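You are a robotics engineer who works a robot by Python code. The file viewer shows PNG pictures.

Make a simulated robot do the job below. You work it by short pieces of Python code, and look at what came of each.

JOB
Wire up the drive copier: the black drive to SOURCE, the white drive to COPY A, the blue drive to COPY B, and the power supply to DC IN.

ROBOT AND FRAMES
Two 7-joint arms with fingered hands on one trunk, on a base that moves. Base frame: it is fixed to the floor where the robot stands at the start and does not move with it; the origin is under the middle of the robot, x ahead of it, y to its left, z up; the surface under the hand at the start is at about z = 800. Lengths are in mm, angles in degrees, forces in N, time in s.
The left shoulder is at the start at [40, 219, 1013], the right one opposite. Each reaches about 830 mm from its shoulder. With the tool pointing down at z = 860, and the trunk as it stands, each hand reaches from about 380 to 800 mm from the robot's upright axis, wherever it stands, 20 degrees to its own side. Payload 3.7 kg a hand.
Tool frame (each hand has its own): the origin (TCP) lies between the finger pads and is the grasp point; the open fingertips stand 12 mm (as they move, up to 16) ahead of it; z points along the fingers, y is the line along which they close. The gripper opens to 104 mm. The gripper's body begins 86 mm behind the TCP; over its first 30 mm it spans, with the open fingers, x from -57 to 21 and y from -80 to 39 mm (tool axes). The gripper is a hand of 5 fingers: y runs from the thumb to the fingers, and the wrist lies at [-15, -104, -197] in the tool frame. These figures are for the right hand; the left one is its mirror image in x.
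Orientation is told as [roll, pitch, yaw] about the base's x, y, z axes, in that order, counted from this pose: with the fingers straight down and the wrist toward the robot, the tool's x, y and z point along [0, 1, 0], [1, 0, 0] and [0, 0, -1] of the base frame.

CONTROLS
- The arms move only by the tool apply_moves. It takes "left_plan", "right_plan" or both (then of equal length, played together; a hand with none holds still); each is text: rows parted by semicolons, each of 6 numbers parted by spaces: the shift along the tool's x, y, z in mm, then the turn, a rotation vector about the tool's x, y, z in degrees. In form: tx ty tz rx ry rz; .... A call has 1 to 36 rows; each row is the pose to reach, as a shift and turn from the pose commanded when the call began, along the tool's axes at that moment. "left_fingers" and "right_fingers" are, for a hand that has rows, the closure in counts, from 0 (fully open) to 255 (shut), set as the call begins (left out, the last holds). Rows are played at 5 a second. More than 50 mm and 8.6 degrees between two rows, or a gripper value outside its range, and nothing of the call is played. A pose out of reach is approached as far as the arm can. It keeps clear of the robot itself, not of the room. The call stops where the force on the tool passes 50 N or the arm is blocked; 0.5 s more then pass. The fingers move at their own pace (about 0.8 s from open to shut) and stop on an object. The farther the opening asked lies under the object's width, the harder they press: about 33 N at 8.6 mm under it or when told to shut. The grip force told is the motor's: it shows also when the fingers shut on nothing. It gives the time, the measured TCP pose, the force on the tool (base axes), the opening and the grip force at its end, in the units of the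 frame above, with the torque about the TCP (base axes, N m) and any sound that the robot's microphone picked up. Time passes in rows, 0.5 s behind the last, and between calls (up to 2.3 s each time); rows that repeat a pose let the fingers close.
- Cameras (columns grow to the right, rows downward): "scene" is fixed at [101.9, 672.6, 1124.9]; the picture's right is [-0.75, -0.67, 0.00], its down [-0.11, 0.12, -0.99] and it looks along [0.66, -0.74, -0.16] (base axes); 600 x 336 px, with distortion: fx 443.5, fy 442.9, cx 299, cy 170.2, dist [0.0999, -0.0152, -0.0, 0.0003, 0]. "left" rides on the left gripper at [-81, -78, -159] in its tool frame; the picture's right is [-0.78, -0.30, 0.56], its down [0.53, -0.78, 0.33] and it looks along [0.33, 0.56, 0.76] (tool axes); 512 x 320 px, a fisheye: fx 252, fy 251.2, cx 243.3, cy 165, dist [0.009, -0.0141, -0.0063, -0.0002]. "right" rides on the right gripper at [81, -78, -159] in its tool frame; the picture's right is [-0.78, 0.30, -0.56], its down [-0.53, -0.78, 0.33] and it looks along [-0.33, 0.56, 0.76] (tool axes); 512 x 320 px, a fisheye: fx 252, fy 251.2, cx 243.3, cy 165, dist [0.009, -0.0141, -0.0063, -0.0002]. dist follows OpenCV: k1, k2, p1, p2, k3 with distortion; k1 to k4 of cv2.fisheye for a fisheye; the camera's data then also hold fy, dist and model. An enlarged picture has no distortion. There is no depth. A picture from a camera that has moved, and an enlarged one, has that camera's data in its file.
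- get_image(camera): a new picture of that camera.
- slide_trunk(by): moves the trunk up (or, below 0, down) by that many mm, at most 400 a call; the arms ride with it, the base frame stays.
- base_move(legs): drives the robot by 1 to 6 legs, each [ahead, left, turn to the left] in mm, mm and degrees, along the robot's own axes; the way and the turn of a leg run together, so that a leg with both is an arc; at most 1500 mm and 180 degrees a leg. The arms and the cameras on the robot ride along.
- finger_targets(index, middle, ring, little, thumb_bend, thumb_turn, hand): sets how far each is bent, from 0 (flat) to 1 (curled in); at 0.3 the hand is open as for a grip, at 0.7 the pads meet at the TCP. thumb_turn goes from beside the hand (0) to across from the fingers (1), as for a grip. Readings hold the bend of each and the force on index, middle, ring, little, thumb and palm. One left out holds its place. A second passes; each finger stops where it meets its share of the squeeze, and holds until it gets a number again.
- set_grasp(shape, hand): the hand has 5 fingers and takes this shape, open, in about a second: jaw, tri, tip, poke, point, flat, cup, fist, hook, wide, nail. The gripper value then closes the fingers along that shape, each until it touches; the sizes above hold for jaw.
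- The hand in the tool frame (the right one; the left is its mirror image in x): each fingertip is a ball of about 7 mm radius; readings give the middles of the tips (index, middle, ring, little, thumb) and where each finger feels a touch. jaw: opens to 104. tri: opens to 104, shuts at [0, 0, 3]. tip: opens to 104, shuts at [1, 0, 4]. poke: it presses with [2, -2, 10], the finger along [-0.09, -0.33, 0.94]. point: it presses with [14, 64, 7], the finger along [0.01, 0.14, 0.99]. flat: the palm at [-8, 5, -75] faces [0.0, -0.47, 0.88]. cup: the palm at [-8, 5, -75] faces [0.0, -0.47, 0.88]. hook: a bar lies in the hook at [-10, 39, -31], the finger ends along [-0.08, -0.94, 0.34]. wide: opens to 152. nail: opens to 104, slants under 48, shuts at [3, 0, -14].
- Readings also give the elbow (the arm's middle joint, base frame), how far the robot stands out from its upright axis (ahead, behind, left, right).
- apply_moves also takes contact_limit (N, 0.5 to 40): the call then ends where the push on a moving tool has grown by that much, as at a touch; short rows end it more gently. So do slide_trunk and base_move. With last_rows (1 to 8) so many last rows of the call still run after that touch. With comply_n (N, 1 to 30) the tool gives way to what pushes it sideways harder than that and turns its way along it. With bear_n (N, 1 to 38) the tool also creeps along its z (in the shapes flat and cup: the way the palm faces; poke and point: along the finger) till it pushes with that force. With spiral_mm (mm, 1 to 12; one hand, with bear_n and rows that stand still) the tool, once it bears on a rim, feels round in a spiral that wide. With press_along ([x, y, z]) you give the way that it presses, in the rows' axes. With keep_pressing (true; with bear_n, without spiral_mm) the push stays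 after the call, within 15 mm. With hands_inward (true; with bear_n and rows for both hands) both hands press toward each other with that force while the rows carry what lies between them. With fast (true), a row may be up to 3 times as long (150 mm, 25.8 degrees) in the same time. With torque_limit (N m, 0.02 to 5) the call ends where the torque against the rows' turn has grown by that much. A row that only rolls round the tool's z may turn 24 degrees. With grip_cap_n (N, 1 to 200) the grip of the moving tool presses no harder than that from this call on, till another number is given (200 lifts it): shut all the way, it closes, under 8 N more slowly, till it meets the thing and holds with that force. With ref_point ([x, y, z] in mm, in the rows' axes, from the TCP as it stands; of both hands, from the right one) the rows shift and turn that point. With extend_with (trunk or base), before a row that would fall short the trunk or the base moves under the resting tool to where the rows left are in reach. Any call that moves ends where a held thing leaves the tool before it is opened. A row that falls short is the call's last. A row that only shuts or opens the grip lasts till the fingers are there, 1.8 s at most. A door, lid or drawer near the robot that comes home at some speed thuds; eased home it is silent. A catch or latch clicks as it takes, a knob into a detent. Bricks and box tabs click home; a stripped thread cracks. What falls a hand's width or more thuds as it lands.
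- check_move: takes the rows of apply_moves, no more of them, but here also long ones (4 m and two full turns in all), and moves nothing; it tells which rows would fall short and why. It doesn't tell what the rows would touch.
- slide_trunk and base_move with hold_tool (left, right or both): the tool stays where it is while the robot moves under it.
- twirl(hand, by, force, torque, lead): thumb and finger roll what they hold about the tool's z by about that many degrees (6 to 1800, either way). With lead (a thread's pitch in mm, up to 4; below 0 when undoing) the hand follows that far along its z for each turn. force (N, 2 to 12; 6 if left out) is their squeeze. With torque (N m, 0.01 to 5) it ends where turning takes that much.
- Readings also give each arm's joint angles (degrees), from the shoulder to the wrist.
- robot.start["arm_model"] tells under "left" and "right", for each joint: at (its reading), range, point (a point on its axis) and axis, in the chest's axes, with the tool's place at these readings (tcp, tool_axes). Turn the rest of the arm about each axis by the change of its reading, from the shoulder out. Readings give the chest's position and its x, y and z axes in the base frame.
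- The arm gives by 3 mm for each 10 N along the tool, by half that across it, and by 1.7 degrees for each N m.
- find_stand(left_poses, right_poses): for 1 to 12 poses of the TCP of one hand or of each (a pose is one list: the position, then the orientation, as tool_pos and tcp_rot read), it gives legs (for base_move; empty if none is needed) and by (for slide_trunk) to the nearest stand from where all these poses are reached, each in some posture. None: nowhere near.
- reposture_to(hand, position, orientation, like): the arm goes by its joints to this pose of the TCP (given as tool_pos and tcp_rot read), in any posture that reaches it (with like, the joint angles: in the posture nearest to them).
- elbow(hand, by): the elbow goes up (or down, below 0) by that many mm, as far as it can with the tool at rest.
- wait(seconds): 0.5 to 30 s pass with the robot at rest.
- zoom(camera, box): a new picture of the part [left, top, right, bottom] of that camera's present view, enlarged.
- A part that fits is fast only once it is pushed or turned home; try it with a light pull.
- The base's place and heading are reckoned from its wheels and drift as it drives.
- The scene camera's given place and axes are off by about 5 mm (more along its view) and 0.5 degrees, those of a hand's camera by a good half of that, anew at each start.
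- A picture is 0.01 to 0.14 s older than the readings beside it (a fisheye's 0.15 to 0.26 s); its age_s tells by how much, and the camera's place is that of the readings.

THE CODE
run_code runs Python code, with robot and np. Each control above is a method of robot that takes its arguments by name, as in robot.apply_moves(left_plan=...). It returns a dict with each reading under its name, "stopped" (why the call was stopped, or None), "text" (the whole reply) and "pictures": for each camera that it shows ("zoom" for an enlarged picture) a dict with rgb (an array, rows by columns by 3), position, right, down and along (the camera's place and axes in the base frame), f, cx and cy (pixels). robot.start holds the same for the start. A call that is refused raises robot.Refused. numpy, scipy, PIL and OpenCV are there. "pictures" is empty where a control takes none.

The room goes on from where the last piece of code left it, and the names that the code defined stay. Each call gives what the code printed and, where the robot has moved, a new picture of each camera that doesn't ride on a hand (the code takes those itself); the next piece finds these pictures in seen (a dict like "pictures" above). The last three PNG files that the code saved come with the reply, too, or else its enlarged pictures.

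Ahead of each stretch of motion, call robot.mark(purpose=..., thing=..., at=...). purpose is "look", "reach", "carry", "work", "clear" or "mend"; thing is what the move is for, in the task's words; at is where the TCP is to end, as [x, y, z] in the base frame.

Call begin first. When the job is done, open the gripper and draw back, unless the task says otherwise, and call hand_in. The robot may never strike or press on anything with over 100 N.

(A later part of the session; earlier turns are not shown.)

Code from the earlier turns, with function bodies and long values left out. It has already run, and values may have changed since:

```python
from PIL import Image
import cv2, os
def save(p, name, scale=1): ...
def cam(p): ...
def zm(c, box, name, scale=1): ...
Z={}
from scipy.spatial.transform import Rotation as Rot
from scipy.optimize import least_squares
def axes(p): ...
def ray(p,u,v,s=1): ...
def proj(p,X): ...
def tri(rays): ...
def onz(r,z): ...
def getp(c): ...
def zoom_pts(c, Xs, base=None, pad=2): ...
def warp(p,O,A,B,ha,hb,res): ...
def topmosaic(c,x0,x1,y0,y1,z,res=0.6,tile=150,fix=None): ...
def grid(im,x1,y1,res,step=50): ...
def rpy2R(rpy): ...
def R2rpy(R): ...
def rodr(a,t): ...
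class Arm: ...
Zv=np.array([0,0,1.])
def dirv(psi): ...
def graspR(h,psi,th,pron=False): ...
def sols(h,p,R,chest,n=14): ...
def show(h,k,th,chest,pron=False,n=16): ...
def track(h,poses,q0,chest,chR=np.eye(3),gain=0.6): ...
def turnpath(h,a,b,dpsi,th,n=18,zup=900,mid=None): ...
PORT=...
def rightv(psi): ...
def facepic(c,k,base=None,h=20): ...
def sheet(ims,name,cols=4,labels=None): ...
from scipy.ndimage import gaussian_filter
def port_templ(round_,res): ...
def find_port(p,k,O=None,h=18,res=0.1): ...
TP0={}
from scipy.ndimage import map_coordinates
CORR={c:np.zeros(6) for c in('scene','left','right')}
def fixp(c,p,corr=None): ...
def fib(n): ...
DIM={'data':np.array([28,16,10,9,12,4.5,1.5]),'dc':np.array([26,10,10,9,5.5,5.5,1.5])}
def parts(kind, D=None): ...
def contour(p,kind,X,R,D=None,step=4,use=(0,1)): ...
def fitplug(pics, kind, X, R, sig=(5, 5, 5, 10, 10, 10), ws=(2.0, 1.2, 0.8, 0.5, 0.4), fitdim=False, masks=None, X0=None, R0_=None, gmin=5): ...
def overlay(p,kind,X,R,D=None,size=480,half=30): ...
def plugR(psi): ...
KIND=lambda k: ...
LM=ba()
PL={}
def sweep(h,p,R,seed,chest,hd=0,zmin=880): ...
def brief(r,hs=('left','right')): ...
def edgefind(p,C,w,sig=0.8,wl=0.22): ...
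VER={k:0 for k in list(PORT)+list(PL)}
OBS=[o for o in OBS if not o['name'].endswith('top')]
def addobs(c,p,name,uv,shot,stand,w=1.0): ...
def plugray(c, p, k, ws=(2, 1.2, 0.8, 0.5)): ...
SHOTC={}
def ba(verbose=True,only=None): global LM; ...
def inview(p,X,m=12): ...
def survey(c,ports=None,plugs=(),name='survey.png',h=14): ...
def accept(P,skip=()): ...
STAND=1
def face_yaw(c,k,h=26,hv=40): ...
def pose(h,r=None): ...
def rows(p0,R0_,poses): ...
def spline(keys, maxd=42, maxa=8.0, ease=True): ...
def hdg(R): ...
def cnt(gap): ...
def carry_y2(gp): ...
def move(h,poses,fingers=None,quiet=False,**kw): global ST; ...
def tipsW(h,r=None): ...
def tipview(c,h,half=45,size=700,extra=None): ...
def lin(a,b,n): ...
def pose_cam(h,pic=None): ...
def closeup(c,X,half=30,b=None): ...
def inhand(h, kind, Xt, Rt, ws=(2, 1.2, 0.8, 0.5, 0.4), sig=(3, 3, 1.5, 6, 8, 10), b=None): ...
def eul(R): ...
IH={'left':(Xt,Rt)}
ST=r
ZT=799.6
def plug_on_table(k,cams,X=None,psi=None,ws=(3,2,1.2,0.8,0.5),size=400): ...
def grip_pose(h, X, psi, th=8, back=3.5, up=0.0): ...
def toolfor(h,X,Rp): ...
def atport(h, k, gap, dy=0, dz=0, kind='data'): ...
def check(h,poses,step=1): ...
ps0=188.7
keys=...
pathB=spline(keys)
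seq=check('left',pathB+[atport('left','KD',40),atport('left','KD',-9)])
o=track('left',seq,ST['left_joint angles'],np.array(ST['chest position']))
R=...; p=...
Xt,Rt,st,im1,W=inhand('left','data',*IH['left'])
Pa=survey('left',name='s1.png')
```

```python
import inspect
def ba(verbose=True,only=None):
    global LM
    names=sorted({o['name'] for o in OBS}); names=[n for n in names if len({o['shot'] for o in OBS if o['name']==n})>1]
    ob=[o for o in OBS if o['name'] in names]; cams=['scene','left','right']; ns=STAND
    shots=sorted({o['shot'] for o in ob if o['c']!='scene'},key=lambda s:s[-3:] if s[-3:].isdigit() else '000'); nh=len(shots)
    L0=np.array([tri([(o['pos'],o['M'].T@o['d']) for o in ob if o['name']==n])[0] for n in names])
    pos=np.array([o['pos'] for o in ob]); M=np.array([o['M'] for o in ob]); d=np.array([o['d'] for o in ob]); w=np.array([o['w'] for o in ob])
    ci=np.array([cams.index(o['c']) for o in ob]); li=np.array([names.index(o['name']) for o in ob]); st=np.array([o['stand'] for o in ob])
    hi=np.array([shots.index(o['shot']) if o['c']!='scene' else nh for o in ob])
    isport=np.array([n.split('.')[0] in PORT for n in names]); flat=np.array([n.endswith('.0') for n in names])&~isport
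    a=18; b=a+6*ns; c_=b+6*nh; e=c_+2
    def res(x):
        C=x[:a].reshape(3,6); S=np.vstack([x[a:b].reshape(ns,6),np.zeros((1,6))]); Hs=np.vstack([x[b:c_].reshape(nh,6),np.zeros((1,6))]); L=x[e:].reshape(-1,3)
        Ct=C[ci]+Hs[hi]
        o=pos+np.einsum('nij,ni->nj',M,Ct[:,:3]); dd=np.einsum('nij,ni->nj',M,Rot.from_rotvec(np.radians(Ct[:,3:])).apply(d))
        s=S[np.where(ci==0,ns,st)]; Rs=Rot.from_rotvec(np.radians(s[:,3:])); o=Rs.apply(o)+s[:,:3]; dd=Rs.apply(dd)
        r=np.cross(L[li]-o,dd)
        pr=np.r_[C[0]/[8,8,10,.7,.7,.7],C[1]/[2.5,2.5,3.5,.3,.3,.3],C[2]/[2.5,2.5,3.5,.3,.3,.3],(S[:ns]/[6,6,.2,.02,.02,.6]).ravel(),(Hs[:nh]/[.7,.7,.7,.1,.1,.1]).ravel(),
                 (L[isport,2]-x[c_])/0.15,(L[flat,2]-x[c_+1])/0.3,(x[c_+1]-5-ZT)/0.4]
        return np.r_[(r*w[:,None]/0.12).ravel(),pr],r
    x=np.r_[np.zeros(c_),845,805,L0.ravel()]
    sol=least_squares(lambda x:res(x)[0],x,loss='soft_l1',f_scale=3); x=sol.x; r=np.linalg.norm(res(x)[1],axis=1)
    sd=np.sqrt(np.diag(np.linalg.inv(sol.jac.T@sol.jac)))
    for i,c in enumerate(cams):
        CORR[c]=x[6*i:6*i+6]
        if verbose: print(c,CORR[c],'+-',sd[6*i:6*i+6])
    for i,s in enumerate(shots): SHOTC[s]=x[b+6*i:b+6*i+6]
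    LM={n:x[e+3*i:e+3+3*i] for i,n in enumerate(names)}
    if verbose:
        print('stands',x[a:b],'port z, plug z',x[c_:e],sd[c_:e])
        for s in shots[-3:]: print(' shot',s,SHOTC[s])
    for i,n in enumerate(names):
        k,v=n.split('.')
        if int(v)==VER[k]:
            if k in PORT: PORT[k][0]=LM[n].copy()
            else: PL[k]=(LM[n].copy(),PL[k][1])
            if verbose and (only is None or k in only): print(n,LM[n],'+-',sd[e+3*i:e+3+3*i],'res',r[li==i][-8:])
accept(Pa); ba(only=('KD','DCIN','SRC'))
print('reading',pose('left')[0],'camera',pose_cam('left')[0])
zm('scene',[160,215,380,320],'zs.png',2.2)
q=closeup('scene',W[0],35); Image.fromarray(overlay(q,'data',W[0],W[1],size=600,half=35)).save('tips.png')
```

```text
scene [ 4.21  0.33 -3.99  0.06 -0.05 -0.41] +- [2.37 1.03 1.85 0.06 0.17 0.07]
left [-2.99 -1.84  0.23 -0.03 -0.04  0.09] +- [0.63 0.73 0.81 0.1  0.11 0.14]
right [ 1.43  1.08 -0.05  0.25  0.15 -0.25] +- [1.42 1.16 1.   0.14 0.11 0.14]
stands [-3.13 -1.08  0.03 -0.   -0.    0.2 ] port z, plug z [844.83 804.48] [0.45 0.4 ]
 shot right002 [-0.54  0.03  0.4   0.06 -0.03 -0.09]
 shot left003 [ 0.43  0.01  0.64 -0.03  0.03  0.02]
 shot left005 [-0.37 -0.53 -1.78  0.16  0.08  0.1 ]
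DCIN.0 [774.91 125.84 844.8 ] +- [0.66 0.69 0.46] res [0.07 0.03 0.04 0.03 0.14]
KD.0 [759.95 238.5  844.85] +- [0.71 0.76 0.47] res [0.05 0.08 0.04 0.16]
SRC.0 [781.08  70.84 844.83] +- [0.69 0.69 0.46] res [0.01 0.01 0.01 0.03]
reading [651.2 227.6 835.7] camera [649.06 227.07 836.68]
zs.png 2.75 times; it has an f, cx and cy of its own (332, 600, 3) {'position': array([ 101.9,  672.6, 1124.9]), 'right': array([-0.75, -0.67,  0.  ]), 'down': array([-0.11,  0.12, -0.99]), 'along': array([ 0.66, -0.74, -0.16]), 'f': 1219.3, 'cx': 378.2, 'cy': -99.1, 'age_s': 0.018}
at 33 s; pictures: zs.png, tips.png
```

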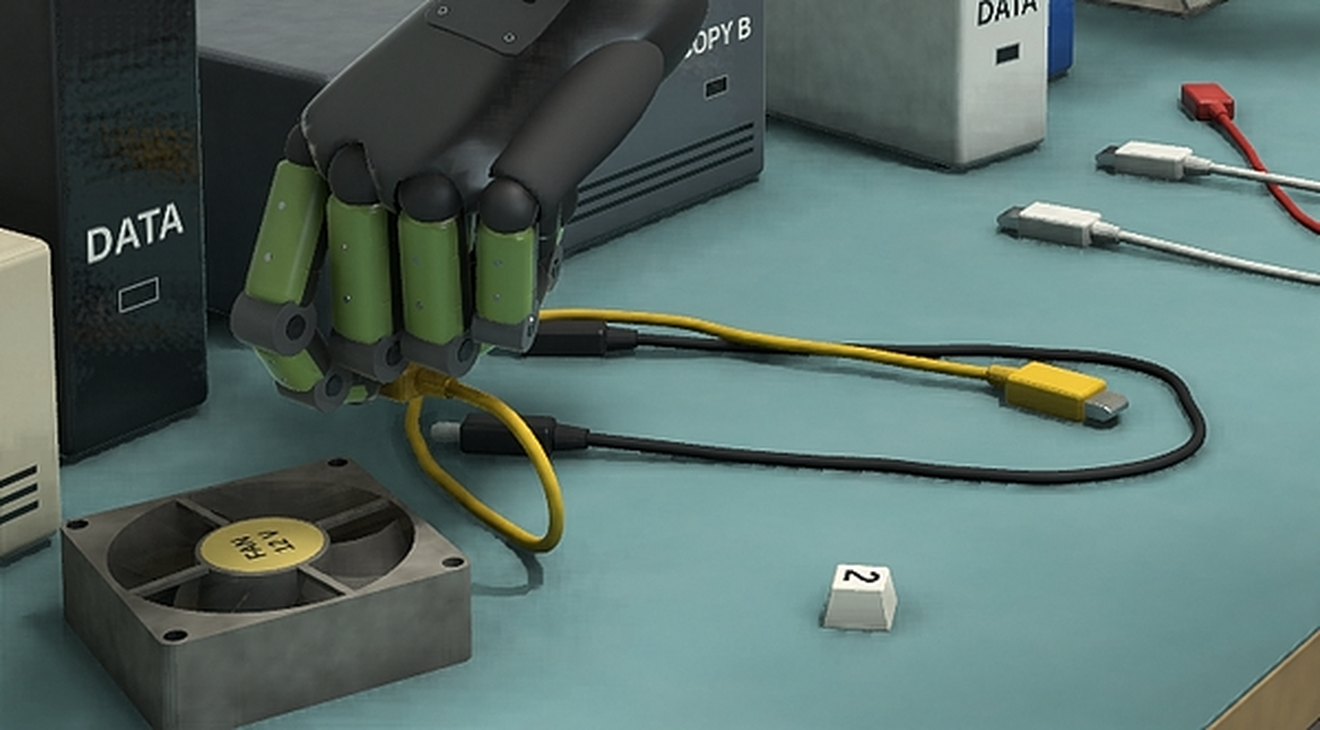

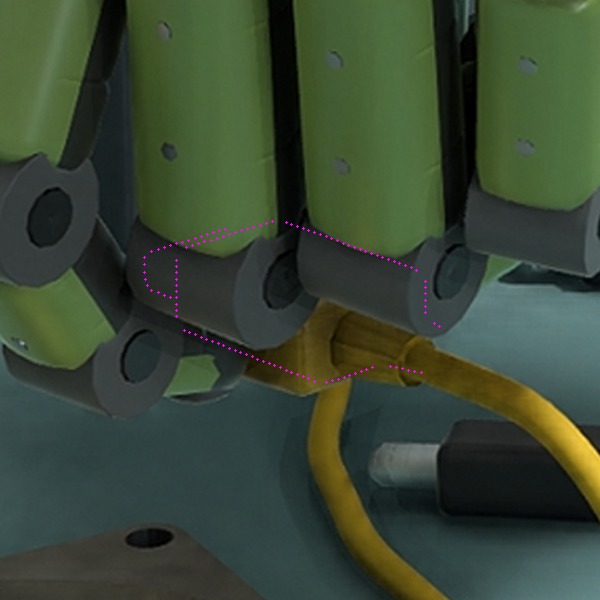

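```python
REF={}  # face -> list of (camera, raw picture)
def addref(k,c,uv_list,h=22):
    O,ps=PORT[k]; A=rightv(ps); b=getp(c)
    for u,v in uv_list:
        X=O+A*u+Zv*v; REF.setdefault(k,[]).append((c,zoom_pts(c,[X+a*A*h+b_*Zv*h for a in(-1,1) for b_ in(-1,1)],b),u,v))
DRV=[(0,0),(-10,19),(10,19),(-13,104),(0,104),(13,104),(0,96)]
addref('KD','scene',DRV); addref('WD','scene',DRV); addref('PSU','scene',[(0,0),(-15,19),(0,19),(15,19),(-15,31),(15,31)])
for k in('DCIN','SRC','CPA','CPB'): REF[k]=[('scene',Z['a'],u,v) for u,v in((0,0),(-11,19),(11,19))]
def gray(im): return np.log(im.astype(np.float32).mean(2)+20)
def resect(h,faces,b=None,mincos=0.15,name='s1.png',corr=None,minscore=0.8):
    b=b or getp(h); obs=[]; ims=[]; lab=[]; cands=[]
    for k in faces:
        O,ps=PORT[k]; A=rightv(ps)
        for c,ref,u,v in REF[k]:
            X=O+A*u+Zv*v; w=X-b['position']; w/=np.linalg.norm(w)
            if not inview(b,X,6) or w@dirv(ps)<mincos: continue
            try: p=zoom_pts(h,[X+a*A*20+b_*Zv*20 for a in(-1,1) for b_ in(-1,1)],b)
            except Exception as e: continue
            cands.append((k,u,v,X,A,p,gray(warp(fixp(c,ref),X,A,-Zv,9,7.5,0.15)[0])))
    x=CORR[h].copy() if corr is None else corr.copy()
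    for it,(sa,sb) in enumerate(((7.5,12),(3,3),(1.5,1.5))):
        obs=[];ims=[];lab=[]
        for k,u,v,X,A,p,t in cands:
            q=fixp(h,p,x); im,ok=warp(q,X,A,-Zv,9+sa,7.5+sb,0.15)
            s=cv2.matchTemplate(gaussian_filter(gray(im),1.5),gaussian_filter(t,1.5),cv2.TM_CCOEFF_NORMED); r,c=np.unravel_index(s.argmax(),s.shape)
            inner=0<r<s.shape[0]-1 and 0<c<s.shape[1]-1
            sub=lambda a,b_,c_:0.5*(a-c_)/(a-2*b_+c_)
            du=(c+(sub(*s[r,c-1:c+2]) if inner else 0))*0.15-sa; dv=(r+(sub(*s[r-1:r+2,c]) if inner else 0))*0.15-sb
            good=inner and s.max()>(minscore if it else minscore-0.15)
            ims.append(im); lab.append('%s %.2f'%(k,s.max()))
            if good:
                uv=proj(q,X+A*du-Zv*dv); obs.append((X,axes(p)@ray(p,*uv)[1],k))
        if not obs: print('no match'); return x
        XX=np.array([o[0] for o in obs]); dd=np.array([o[1] for o in obs])
        def res(x):
            q=fixp(h,b,x); r=np.cross(XX-q['position'],dd@axes(q)); return np.r_[r.ravel()/0.08,(x-CORR[h])/[1.2,1.2,1.2,.2,.2,.2]],r
        sol=least_squares(lambda x:res(x)[0],x,loss='soft_l1',f_scale=2); x=sol.x
    print('resect',len(obs),'of',len(cands),'shift',x-CORR[h],'+-',np.sqrt(np.diag(np.linalg.inv(sol.jac.T@sol.jac))),'res',np.linalg.norm(res(x)[1],axis=1))
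    if name: sheet(ims,name,9,lab)
    return x
b=getp('left'); xs=resect('left',['KD','DCIN','PSU'],b)
def closeup_raw(c,X,half=30,b=None):
    b=b or getp(c); M=axes(b); return zoom_pts(c,[X+a*M[0]*half+b_*M[1]*half for a in(-1,1) for b_ in(-1,1)],b)
q=fixp('left',closeup_raw('left',W[0],30,b),xs); q0=fixp('left',b); q1=fixp('left',b,xs)
Mt=axes(q1).T@axes(q0); Xw=q1['position']+Mt@(W[0]-q0['position']); Rw=Mt@W[1]
print('plug by left camera',Xw,eul(Rw))
qs=closeup('scene',Xw,35); Image.fromarray(overlay(qs,'data',Xw,Rw,size=800,half=30)).save('tips.png')
```

```text
resect 8 of 8 shift [-1.42 -1.41 -1.36  0.07  0.33  0.31] +- [0.12 0.31 0.14 0.08 0.06 0.08] res [0.24 0.05 0.19 0.03 0.04 0.21 0.03 0.19]
plug by left camera [653.93 226.08 850.3 ] [1.59 0.37 0.01]
at 33 s; pictures: s1.png, tips.png
```

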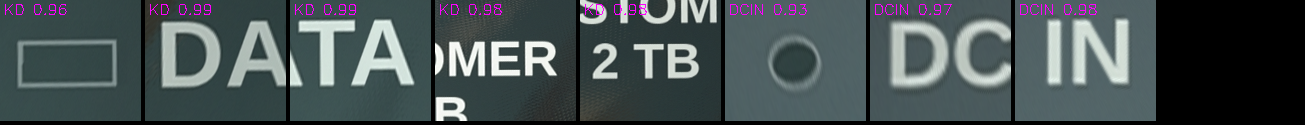

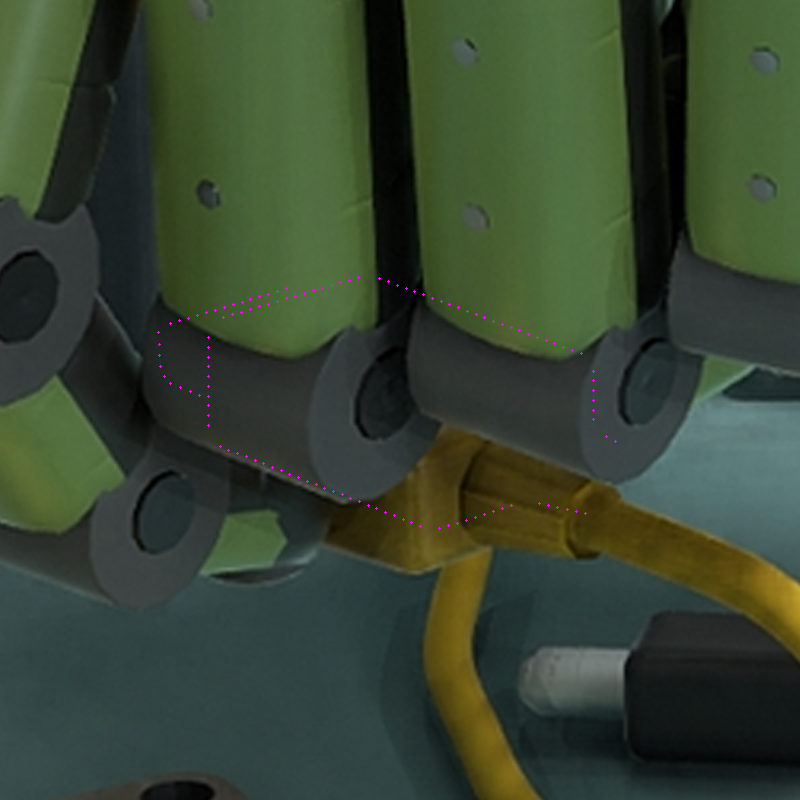

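```python
def col_y(c): I=c.mean(-1)+10; return ((c[...,0]-c[...,2])/I>0.55)&((c[...,0]-c[...,1])/I>0.03)
def col_r(c): I=c.mean(-1)+10; return (c[...,0]-c[...,1])/I>0.5
COL={'y':col_y,'r':col_r,'w':None,'k':None}
def fit2(views,kind,X,R,sig=(4,4,4,4,4,6),ws=(3,2,1.2,0.8,0.5,0.4),gmin=5,fitdim=False):
    # views: (picture, parts used, colour test for body and boot, weight, pixel mask)
    X0=X.copy(); Rr=R.copy(); x=np.zeros(13); D0=DIM[kind].astype(float)
    un=lambda x:(X0+Rr@x[:3], Rr@Rot.from_rotvec(np.radians(x[3:6])).as_matrix(), D0+x[6:])
    for w in ws:
        X,R,D=un(x); data=[]
        for p,use,col,wt,mask in views:
            sc=p['f']/((X-p['position'])@axes(p)[2]); C=contour(p,kind,X,R,D,step=max(2.5,sc*0.7),use=use)
            if mask is not None and len(C): C=C[mask(C[:,4:6],C[:,0])]
            if len(C)==0: continue
            off,g=edgefind(p,C,max(2,w*sc)); tg=C[:,4:6]+off[:,None]*C[:,6:8]; k=g>gmin
            if col is not None:
                im=np.asarray(p['rgb']).astype(np.float32); smp=lambda q:np.stack([map_coordinates(im[...,c],[q[:,1],q[:,0]],order=1,mode='nearest') for c in range(3)],-1)
                d=max(2,0.5*sc); k&=(C[:,0]==1)|(col(smp(tg-d*C[:,6:8]))&~col(smp(tg+d*C[:,6:8])))
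            data.append((p,C[k],tg[k],sc,wt))
        def res(x):
            X,R,D=un(x); Ps=parts(kind,D); r=[]; ww=[]
            for p,C,tg,sc,wt in data:
                V=np.zeros((len(C),3))
                for i in(0,1,2):
                    m=C[:,0]==i; V[m]=Ps[i][C[m,1].astype(int)]*(1-C[m,3:4])+Ps[i][C[m,2].astype(int)]*C[m,3:4]
                r.append(((proj(p,X+V@R.T)-tg)*C[:,6:8]).sum(1)/sc); ww.append(wt*np.where(C[:,0]==2,0.6,1))
            rs=r; r=np.concatenate(r); s=max(0.15,w/3)
            return np.r_[np.sign(r)*np.sqrt(np.log1p((r/s)**2))*np.concatenate(ww),x[:6]/np.array(sig,float),x[6:]/(0.5 if fitdim else 1e-3)],rs
        sol=least_squares(lambda x:res(x)[0],x,max_nfev=20); x=sol.x
    X,R,D=un(x); rs=res(x)[1]
    print('fit',X,eul(R),[(len(r),round(float(np.median(abs(r))),2)) for r in rs if len(r)],'+-',np.sqrt(np.diag(np.linalg.inv(sol.jac.T@sol.jac)))[:6],D if fitdim else '')
    return X,R,data
def show2(data,kind,X,R,size=600,half=27):
    ims=[]
    for p,C,tg,sc,wt in data:
        im=overlay(p,kind,X,R,size=size,half=half); c=proj(p,X); k=size/(2*half*sc)
        for t in tg: cv2.circle(im,tuple(int(round(v)) for v in (t-c)*k+size/2),1,(0,255,0),-1)
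        ims.append(im)
    return ims
v=Xw-q['position']; v/=np.linalg.norm(v)
X2,R2,data=fit2([(q,(0,1,2),col_y,1,None),(qs,(0,2),col_y,1,None)],'data',Xw+3.5*v,Rw)
sheet(show2(data,'data',X2,R2),'tips.png',2)
X3,R3,data=fit2([(q,(0,1,2),col_y,1,None)],'data',Xw+3.5*v,Rw)
X4,R4,data=fit2([(q,(0,1,2),col_y,1,None),(qs,(0,2),col_y,1,None)],'data',X2,R2,fitdim=True,ws=(0.8,0.5,0.4))
print('port',PORT['KD'])
```

```text
fit [652.69 227.94 847.55] [ 0.62  1.02 -0.65] [(101, 0.23), (21, 0.08)] +- [0.07 0.08 0.14 1.53 0.48 0.21] 
fit [653.9  225.58 852.31] [ 2.68  0.28 -0.14] [(106, 0.06)] +- [0.14 0.17 0.36 1.57 0.94 0.42] 
fit [652.36 227.76 847.74] [-0.69  0.1  -0.09] [(105, 0.04), (21, 0.11)] +- [0.11 0.08 0.15 1.2  0.5  0.24] [27.02 16.61  9.91  9.46 12.52  4.4   1.33]
port [array([759.95, 238.5 , 844.85]), 6.3]
at 33 s; pictures: tips.png
```

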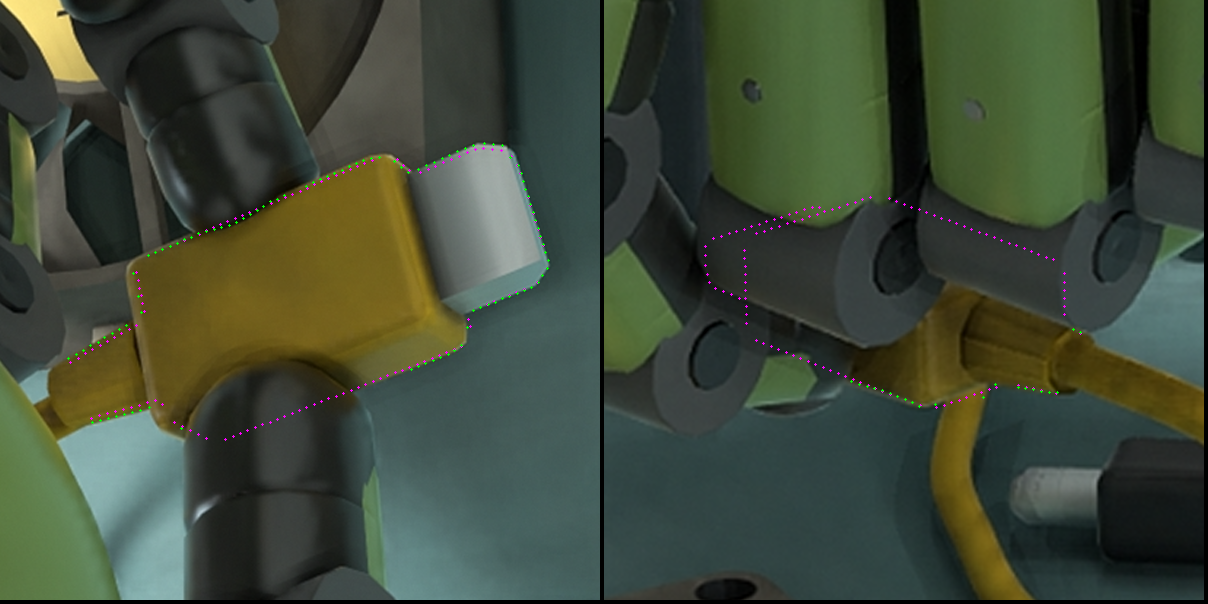

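```python
DIM['data']=np.array([27.4,16.5,10,9.4,12.4,4.5,1.4])
X2,R2,data=fit2([(q,(0,1,2),col_y,1,None),(qs,(0,2),col_y,1,None)],'data',X4,plugR(0),sig=(3,3,3,1.5,2,4),ws=(1,0.8,0.5,0.4))
def setIH(h,X,Rp):
    p,R=pose(h); IH[h]=(R.T@(X-p),R.T@Rp); print('in hand',IH[h][0])
setIH('left',X2,R2)
# the plug in the hand camera's own axes, for later looks
def incam(q,X,Rp): M=axes(q); return M@(X-q['position']),M@Rp
IC={'left':incam(q,X2,R2)}; print(IC['left'][0],np.linalg.norm(IC['left'][0]))
path=lin(pose('left'),atport('left','KD',6),[0.12,0.35,0.6,0.8,0.93,1])
check('left',path+[atport('left','KD',-10)])
```

```text
fit [652.11 227.84 847.63] [0.31 0.79 0.11] [(108, 0.08), (22, 0.13)] +- [0.06 0.06 0.1  0.99 0.43 0.21] 
in hand [ -2.5    0.6  -11.69]
[  3.52  32.82 183.56] 186.49872491789927
every row is in reach
left fingertips at the last pose, as now bent (base frame): [[746.0, 248.0, 848.0], [730.0, 230.0, 891.0], [713.0, 224.0, 896.0], [701.0, 220.0, 899.0], [749.0, 221.0, 848.0]]
at 33 s; pictures: scene
```

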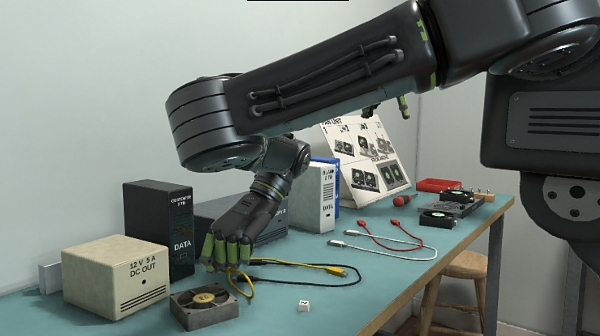

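```python
r=move('left',path)
b=getp('left'); save(b,'l1.png',2)
def plug_cam(h,b,corr=None):
    q=fixp(h,b,corr); M=axes(q); return q['position']+M.T@IC[h][0], M.T@IC[h][1]
def report(k,X,Rp,kind='data'):
    O,ps=PORT[k]; D=DIM[kind]; t=X+Rp[:,0]*(D[0]/2+D[3])-O
    print('tip to %s: gap %.1f  left %.1f  up %.1f | roll pitch yaw'%(k,-t@dirv(ps),-t@rightv(ps),t[2]),eul(plugR(-ps)@Rp))
Xw,Rw=plug_cam('left',b); report('KD',Xw,Rw)
q=fixp('left',closeup_raw('left',Xw,34,b)); qs=closeup('scene',Xw,35)
X2,R2,data=fit2([(q,(0,1,2),col_y,1,None)],'data',Xw,Rw,sig=(2,2,0.3,1.5,2,5)); report('KD',X2,R2)
sheet([overlay(q,'data',X2,R2,size=700,half=34),overlay(qs,'data',X2,R2,size=700,half=34)],'tips.png',2)
```

```text
t 34.5 stopped: None | chest [200.6, -10.4, 1205.3] robot [196.8, -8.8, 0.2]
  left [731.8, 234.4, 834.0] [-8.5, -1.5, 101.6] F [0.8, 0.7, 0.2] Tq [0.0, -0.04, 0.02] gap 9.5 grip 15.0 
    q [69.2, 25.1, -90.1, 73.9, 49.6, -107.3, 154.3] elbow [512.3, 326.1, 1098.7] tips [-4.5, 11.5, -13.5] [-2.6, -15.6, -14.4] ff [15.0, 0.1, 0.0, 0.2, 15.0, 0.0]
  > left_touch: [[-2.8, 7.7, -9.9], -, -, -, [-1.0, -10.3, -10.3]]
  > left joints allow a turn about the tool's z of: [140.0, -30.0]
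  err [ 1.49 -0.52  1.09] [-0.19 -0.18  0.38]
tip to KD: gap 5.3  left 0.1  up 0.1 | roll pitch yaw [-0.01 -0.24  0.75]
fit [731.66 235.21 844.86] [-0.29  1.75 11.17] [(47, 0.18)] +- [0.22 0.17 0.3  1.48 1.66 0.93] 
tip to KD: gap 5.5  left 1.8  up -0.7 | roll pitch yaw [-0.29  1.75  4.87]
at 34 s; pictures: scene, l1.png, tips.png
```

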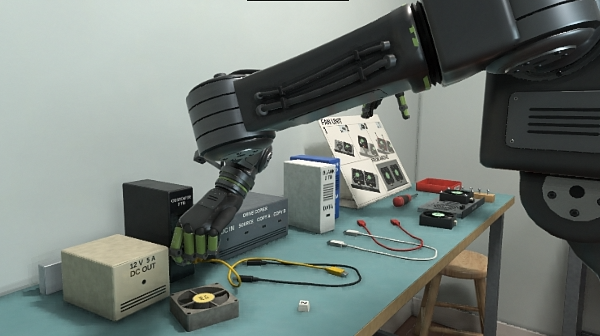

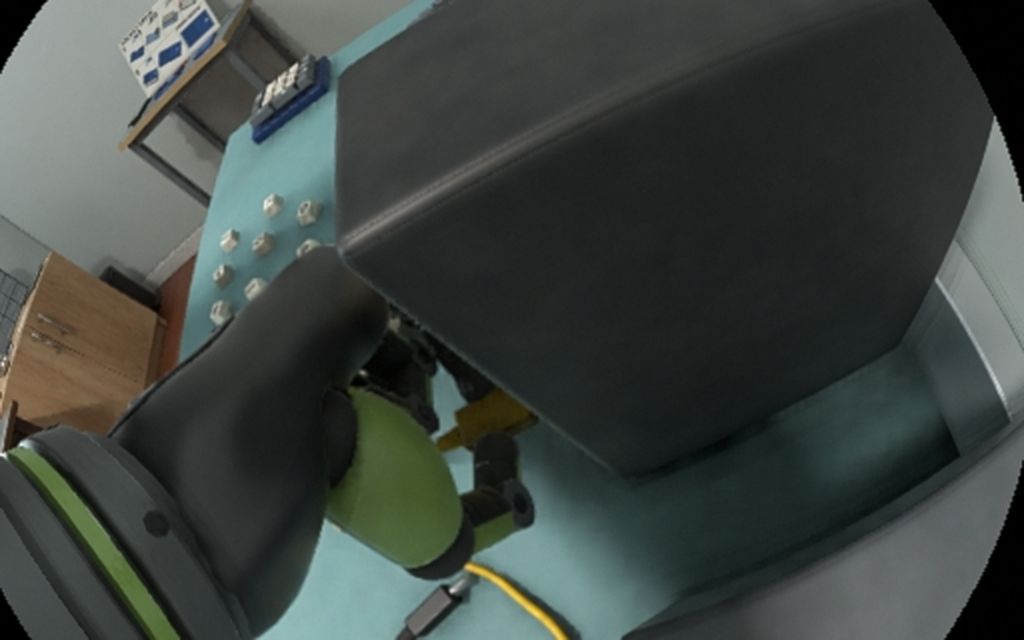

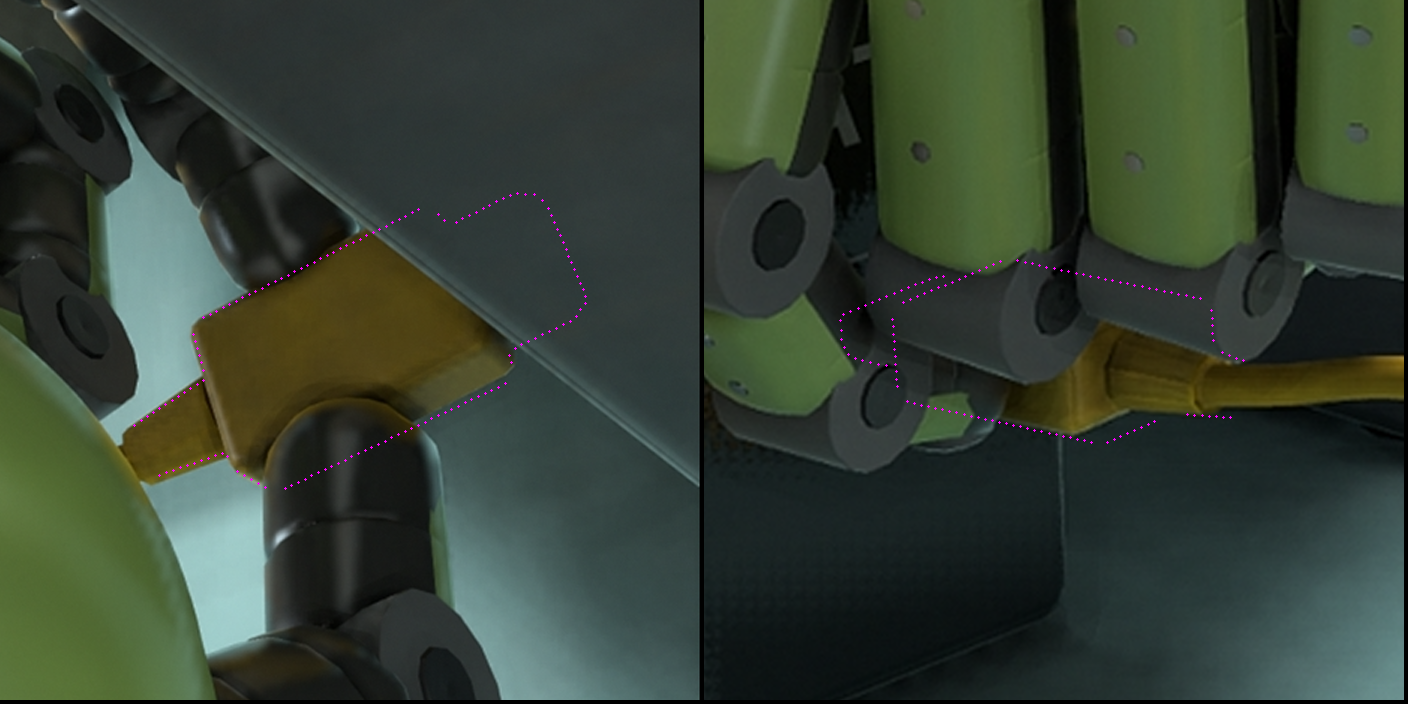

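```python
def col_y(c): I=c.mean(-1)+10; return ((c[...,0]-c[...,2])/I>0.2)&((c[...,0]-c[...,1])/I>-0.12)
def col_y2(c): I=c.mean(-1)+10; return ((c[...,0]-c[...,2])/I>0.55)&((c[...,0]-c[...,1])/I>0.03)
Xl,Rl,data=fit2([(q,(0,2),col_y,1,None)],'data',X2,plugR(10.5),sig=(2,2,0.2,1,1,5),ws=(1.5,1,0.7,0.5)); report('KD',Xl,Rl)
ims=show2(data,'data',Xl,Rl,size=700,half=34)
def corner_pts(k,camp,zs,side=1,w=27,r=3.4):
    # silhouette of a drive's upright front edge (side 1: right, -1: left)
    O,ps=PORT[k]; C=(O+rightv(ps)*side*(w-r)+dirv(ps)*r)[:2]; v=C-camp[:2]; d=np.linalg.norm(v); v/=d
    n=np.array([-v[1],v[0]]); n=n if n@dirv(ps)[:2]<0 else -n
    P=C+r*(n*np.sqrt(1-(r/d)**2)-v*r/d)
    return np.array([[P[0],P[1],z] for z in zs]),np.r_[n,0]
P,n=corner_pts('KD',q['position'],np.arange(825,935,5.))
size=700; cc=proj(q,Xl); sc=q['f']/((Xl-q['position'])@axes(q)[2]); kk=size/(2*34*sc)
for u in proj(q,P): cv2.circle(ims[0],tuple(int(round(v)) for v in (u-cc)*kk+size/2),2,(255,255,0),-1)
Xs,Rs_,data=fit2([(qs,(0,2),col_y2,1,None)],'data',Xl+[1.8,1.6,1],Rl,sig=(2,2,2,.1,.1,.1),ws=(2,1,0.7,0.5)); print('scene shift',axes(qs)@(Xs-Xl))
ims+=show2(data,'data',Xs,Rs_,size=700,half=34)
P2,n2=corner_pts('KD',qs['position'],np.arange(805,840,3.))
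cc=proj(qs,Xs); sc=qs['f']/((Xs-qs['position'])@axes(qs)[2]); kk=size/(2*34*sc)
O,ps=PORT['KD']; C=O+rightv(ps)*23.6+dirv(ps)*3.4; v=C-qs['position']; v[2]=0; v/=np.linalg.norm(v); C=C+3.4*np.array([v[1],-v[0],0])
for u in proj(qs,np.array([[C[0],C[1],z] for z in np.arange(805,840,3.)])): cv2.circle(ims[1],tuple(int(round(v)) for v in (u-cc)*kk+size/2),2,(255,255,0),-1)
sheet(ims,'tips.png',2)
```

```text
fit [731.53 235.52 844.88] [ 0.09  0.73 12.97] [(63, 0.07)] +- [0.11 0.1  0.19 0.93 0.84 0.44] 
tip to KD: gap 5.6  left 2.8  up -0.3 | roll pitch yaw [0.09 0.73 6.67]
fit [733.9  237.29 846.13] [ 0.09  0.72 12.97] [(27, 0.14)] +- [1.27 1.39 0.68 0.1  0.1  0.1 ] 
scene shift [-2.94 -1.3   0.06]
at 34 s; pictures: tips.png
```

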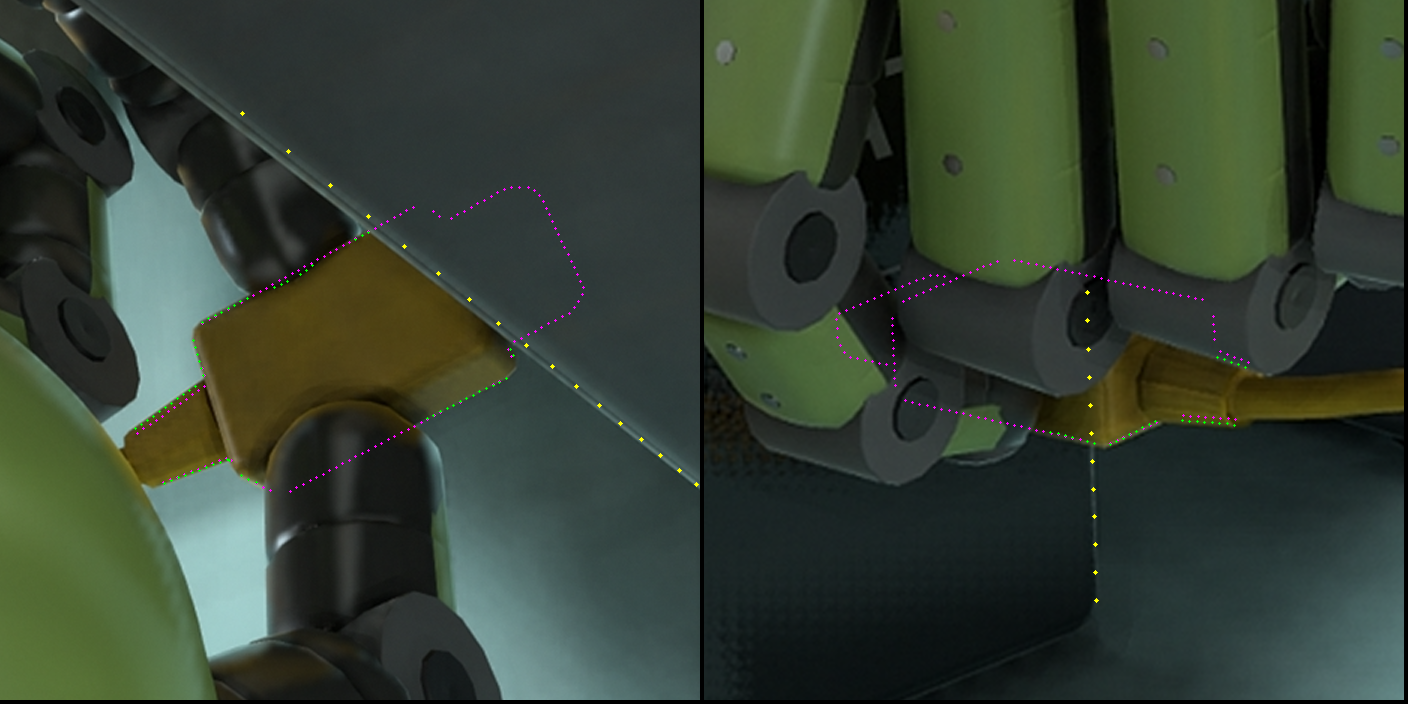

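```python
ims=[]
for k in('k1','k2','y1'):
    X,Rk=PL[k]; p0_=fixp('scene',TP0['scene',k]); p1_=closeup('scene',X)
    ims+=[overlay(p0_,KIND(k),X,Rk,size=330),overlay(p1_,KIND(k),X,Rk,size=330)]
X,Rk=PL['k1']; qk=closeup('left',X,30,b)
Xk,Rk2,data=fit2([(qk,(0,1),None,1,None)],'dc',X,Rk,sig=(4,4,0.05,.2,.2,2)); print('k1 seen minus known',Xk-X)
ims+=show2(data,'dc',Xk,Rk2,size=330)
sheet(ims,'tips.png',4)
print('reading',pose('left')[0],'camera',pose_cam('left',b)[0])
```

```text
fit [677.81 171.53 804.34] [-0.3   0.01 36.47] [(70, 0.2)] +- [0.14 0.04 0.05 0.2  0.2  0.23] 
k1 seen minus known [4.97 1.18 0.01]
reading [731.8 234.4 834. ] camera [729.47 234.77 835.84]
at 34 s; pictures: tips.png
```

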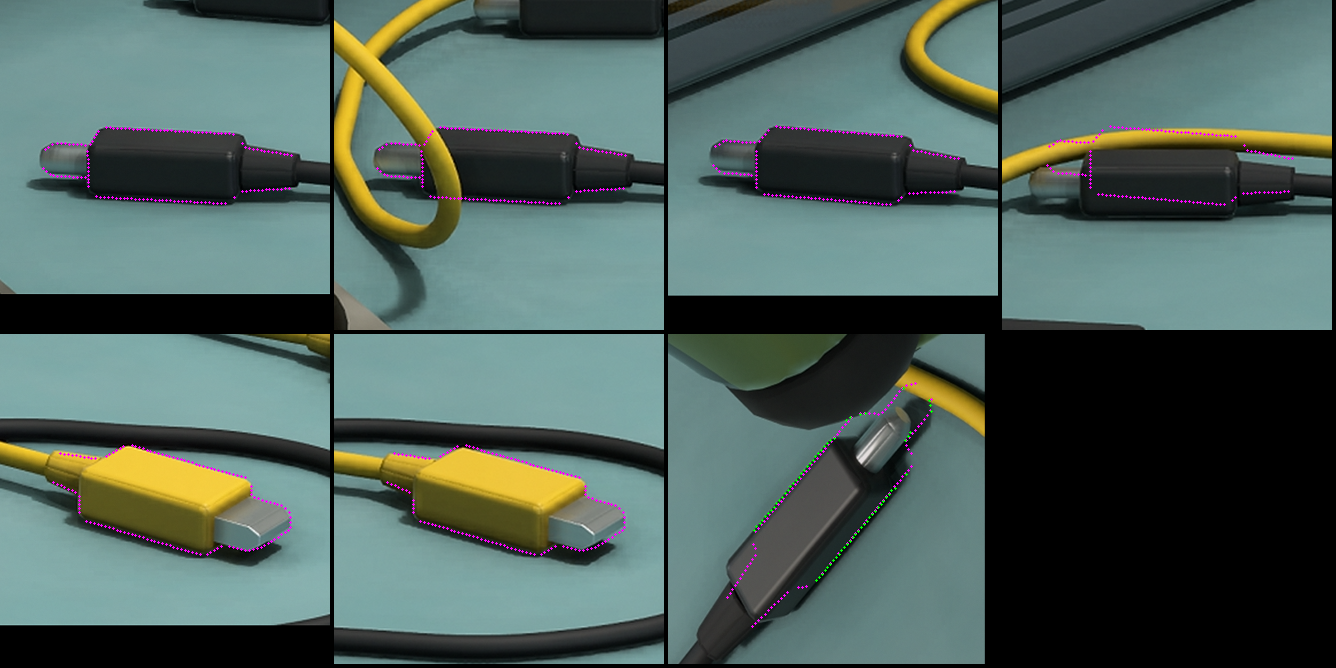

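```python
VER['k2']+=1
def wire(im,tf,p,kind,X,R,col=(255,0,255),sh=0.35):
    L_,W_,H_,tl,tw,th,ch=DIM[kind]; s=np.array([L_/2-sh,W_/2-sh,H_/2-sh])
    E=[]
    for ax in range(3):
        o=[i for i in range(3) if i!=ax]
        for a in(-1,1):
            for c in(-1,1):
                u=np.zeros(3); u[o[0]]=a; u[o[1]]=c; v=u.copy(); u[ax]=-1; v[ax]=1; E.append((u*s,v*s))
    E.append((np.array([L_/2,0,0]),np.array([L_/2+tl,0,0])))
    for u,v in E:
        for t in np.linspace(0,1,int(np.linalg.norm(u-v))+2):
            w=tf(proj(p,X+R@(u+(v-u)*t))); cv2.circle(im,(int(round(w[0])),int(round(w[1]))),1,col,-1)
def topview(p,X,psi,z,half=26,res=0.075):
    O=np.r_[X[:2],z]; im,_=warp(p,O,rightv(psi),-dirv(psi),half*0.6,half,res); H,W=im.shape[:2]
    im=np.clip((im/255.)**0.7*255,0,255).astype(np.uint8)
    return im,(W//2,H//2)
ims=[]
for p_ in(qk,fixp('left',TP0['left','k1'])):
    Xr=PL['k1'][0].copy()
    if p_ is not qk: Xr=Rot.from_euler('z',-0.2,degrees=True).apply(Xr-[-3.13,-1.08,0])
    im,(cx,cy)=topview(p_,Xr,35.5,ZT+10)
    cv2.rectangle(im,(int(cx-5/0.075),int(cy-13.4/0.075)),(int(cx+5/0.075),int(cy+13.4/0.075)),(255,0,255),1); ims.append(im)
sheet(ims,'tips.png',2)
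```

```text
at 34 s; pictures: tips.png
```

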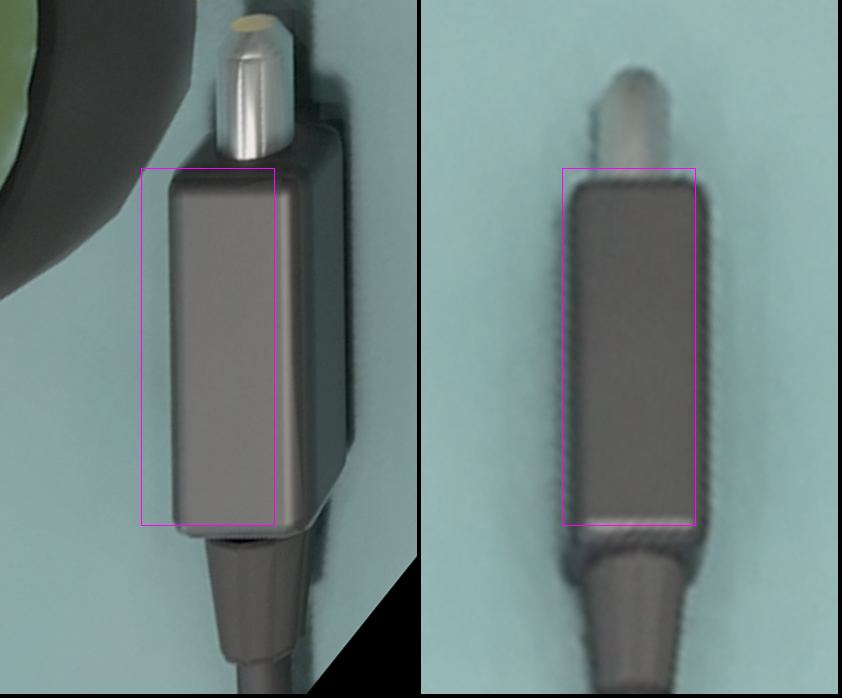

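```python
Xn=Xl+dirv(6.3)*0.5-rightv(6.3)*2.3+Zv*1.25; Rn=plugR(12.6); report('KD',Xn,Rn); setIH('left',Xn,Rn); IC['left']=incam(q,Xl,Rl)
robot.mark(purpose='work',thing='yellow data cable plug into the black drive',at=[746,237,833])
r=move('left',lin(pose('left'),atport('left','KD',3),[0.4,0.8,1]))
def look_kd():
    global b,q,qs,Xl,Rl,Xs
    b=getp('left'); Xw,Rw=plug_cam('left',b)
    q=fixp('left',closeup_raw('left',Xw,34,b)); qs=closeup('scene',Xw,35)
    Xl,Rl,data=fit2([(q,(0,2),col_y,1,None)],'data',Xw,Rw,sig=(2,2,0.2,1,1,5),ws=(1.5,1,0.7,0.5)); report('KD',Xl,Rl)
    ims=show2(data,'data',Xl,Rl,size=600,half=34)
    P,n=corner_pts('KD',q['position'],np.arange(825,935,5.)); cc=proj(q,Xl); sc=q['f']/((Xl-q['position'])@axes(q)[2]); kk=600/(2*34*sc)
    for u in proj(q,P): cv2.circle(ims[0],tuple(int(round(v)) for v in (u-cc)*kk+300),2,(255,255,0),-1)
    Xs,Rs_,data=fit2([(qs,(0,2),col_y2,1,None)],'data',Xl+[1.2,1.2,1],Rl,sig=(2,2,2,.1,.1,.1),ws=(2.5,1.5,1,0.7,0.5)); print('scene shift',axes(qs)@(Xs-Xl))
    ims+=show2(data,'data',Xs,Rs_,size=600,half=34)
    qk=closeup('left',PL['k1'][0],30,b); im,(cx,cy)=topview(qk,PL['k1'][0],35.5,ZT+10,res=0.1)
    cv2.rectangle(im,(int(cx-50),int(cy-134)),(int(cx+50),int(cy+134)),(255,0,255),1); ims.append(im)
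    sheet(ims,'tips.png',3); print('reading',pose('left')[0],'camera',pose_cam('left',b)[0])
look_kd()
```

```text
tip to KD: gap 5.1  left 5.0  up 1.3 | roll pitch yaw [0.  0.  6.3]
in hand [ -2.44   3.71 -11.81]
t 35.3 stopped: None | chest [200.4, -10.4, 1205.3] robot [196.8, -8.8, 0.2]
  left [730.8, 232.0, 833.9] [-8.4, -1.7, 95.2] F [0.1, 0.5, -0.4] Tq [0.0, 0.03, 0.01] gap 9.5 grip 14.6 
    q [69.4, 26.4, -91.5, 77.0, 47.5, -105.2, 150.7] elbow [511.0, 334.5, 1103.7] tips [-4.5, 11.5, -13.5] [-2.6, -15.6, -14.4] ff [14.9, 0.0, 0.1, 0.0, 14.9, 0.0]
  > left_touch: [[-2.8, 6.9, -9.6], -, -, -, [-0.8, -10.1, -10.1]]
  > left joints allow a turn about the tool's z of: [140.0, -40.0]
  err [-2.85 -0.19  1.18] [ 0.19  0.12 -0.1 ]
fit [732.83 232.3  841.56] [0.07 1.15 6.71] [(69, 0.06)] +- [0.1  0.1  0.19 0.93 0.83 0.45] 
tip to KD: gap 4.5  left -3.0  up -3.7 | roll pitch yaw [0.07 1.15 0.41]
fit [734.65 233.14 844.26] [0.07 1.14 6.7 ] [(20, 0.06)] +- [1.42 1.25 0.67 0.1  0.1  0.1 ] 
scene shift [-1.9  -2.77  0.14]
reading [730.8 232.  833.9] camera [730.71 231.78 832.54]
at 35 s; pictures: scene, tips.png
```

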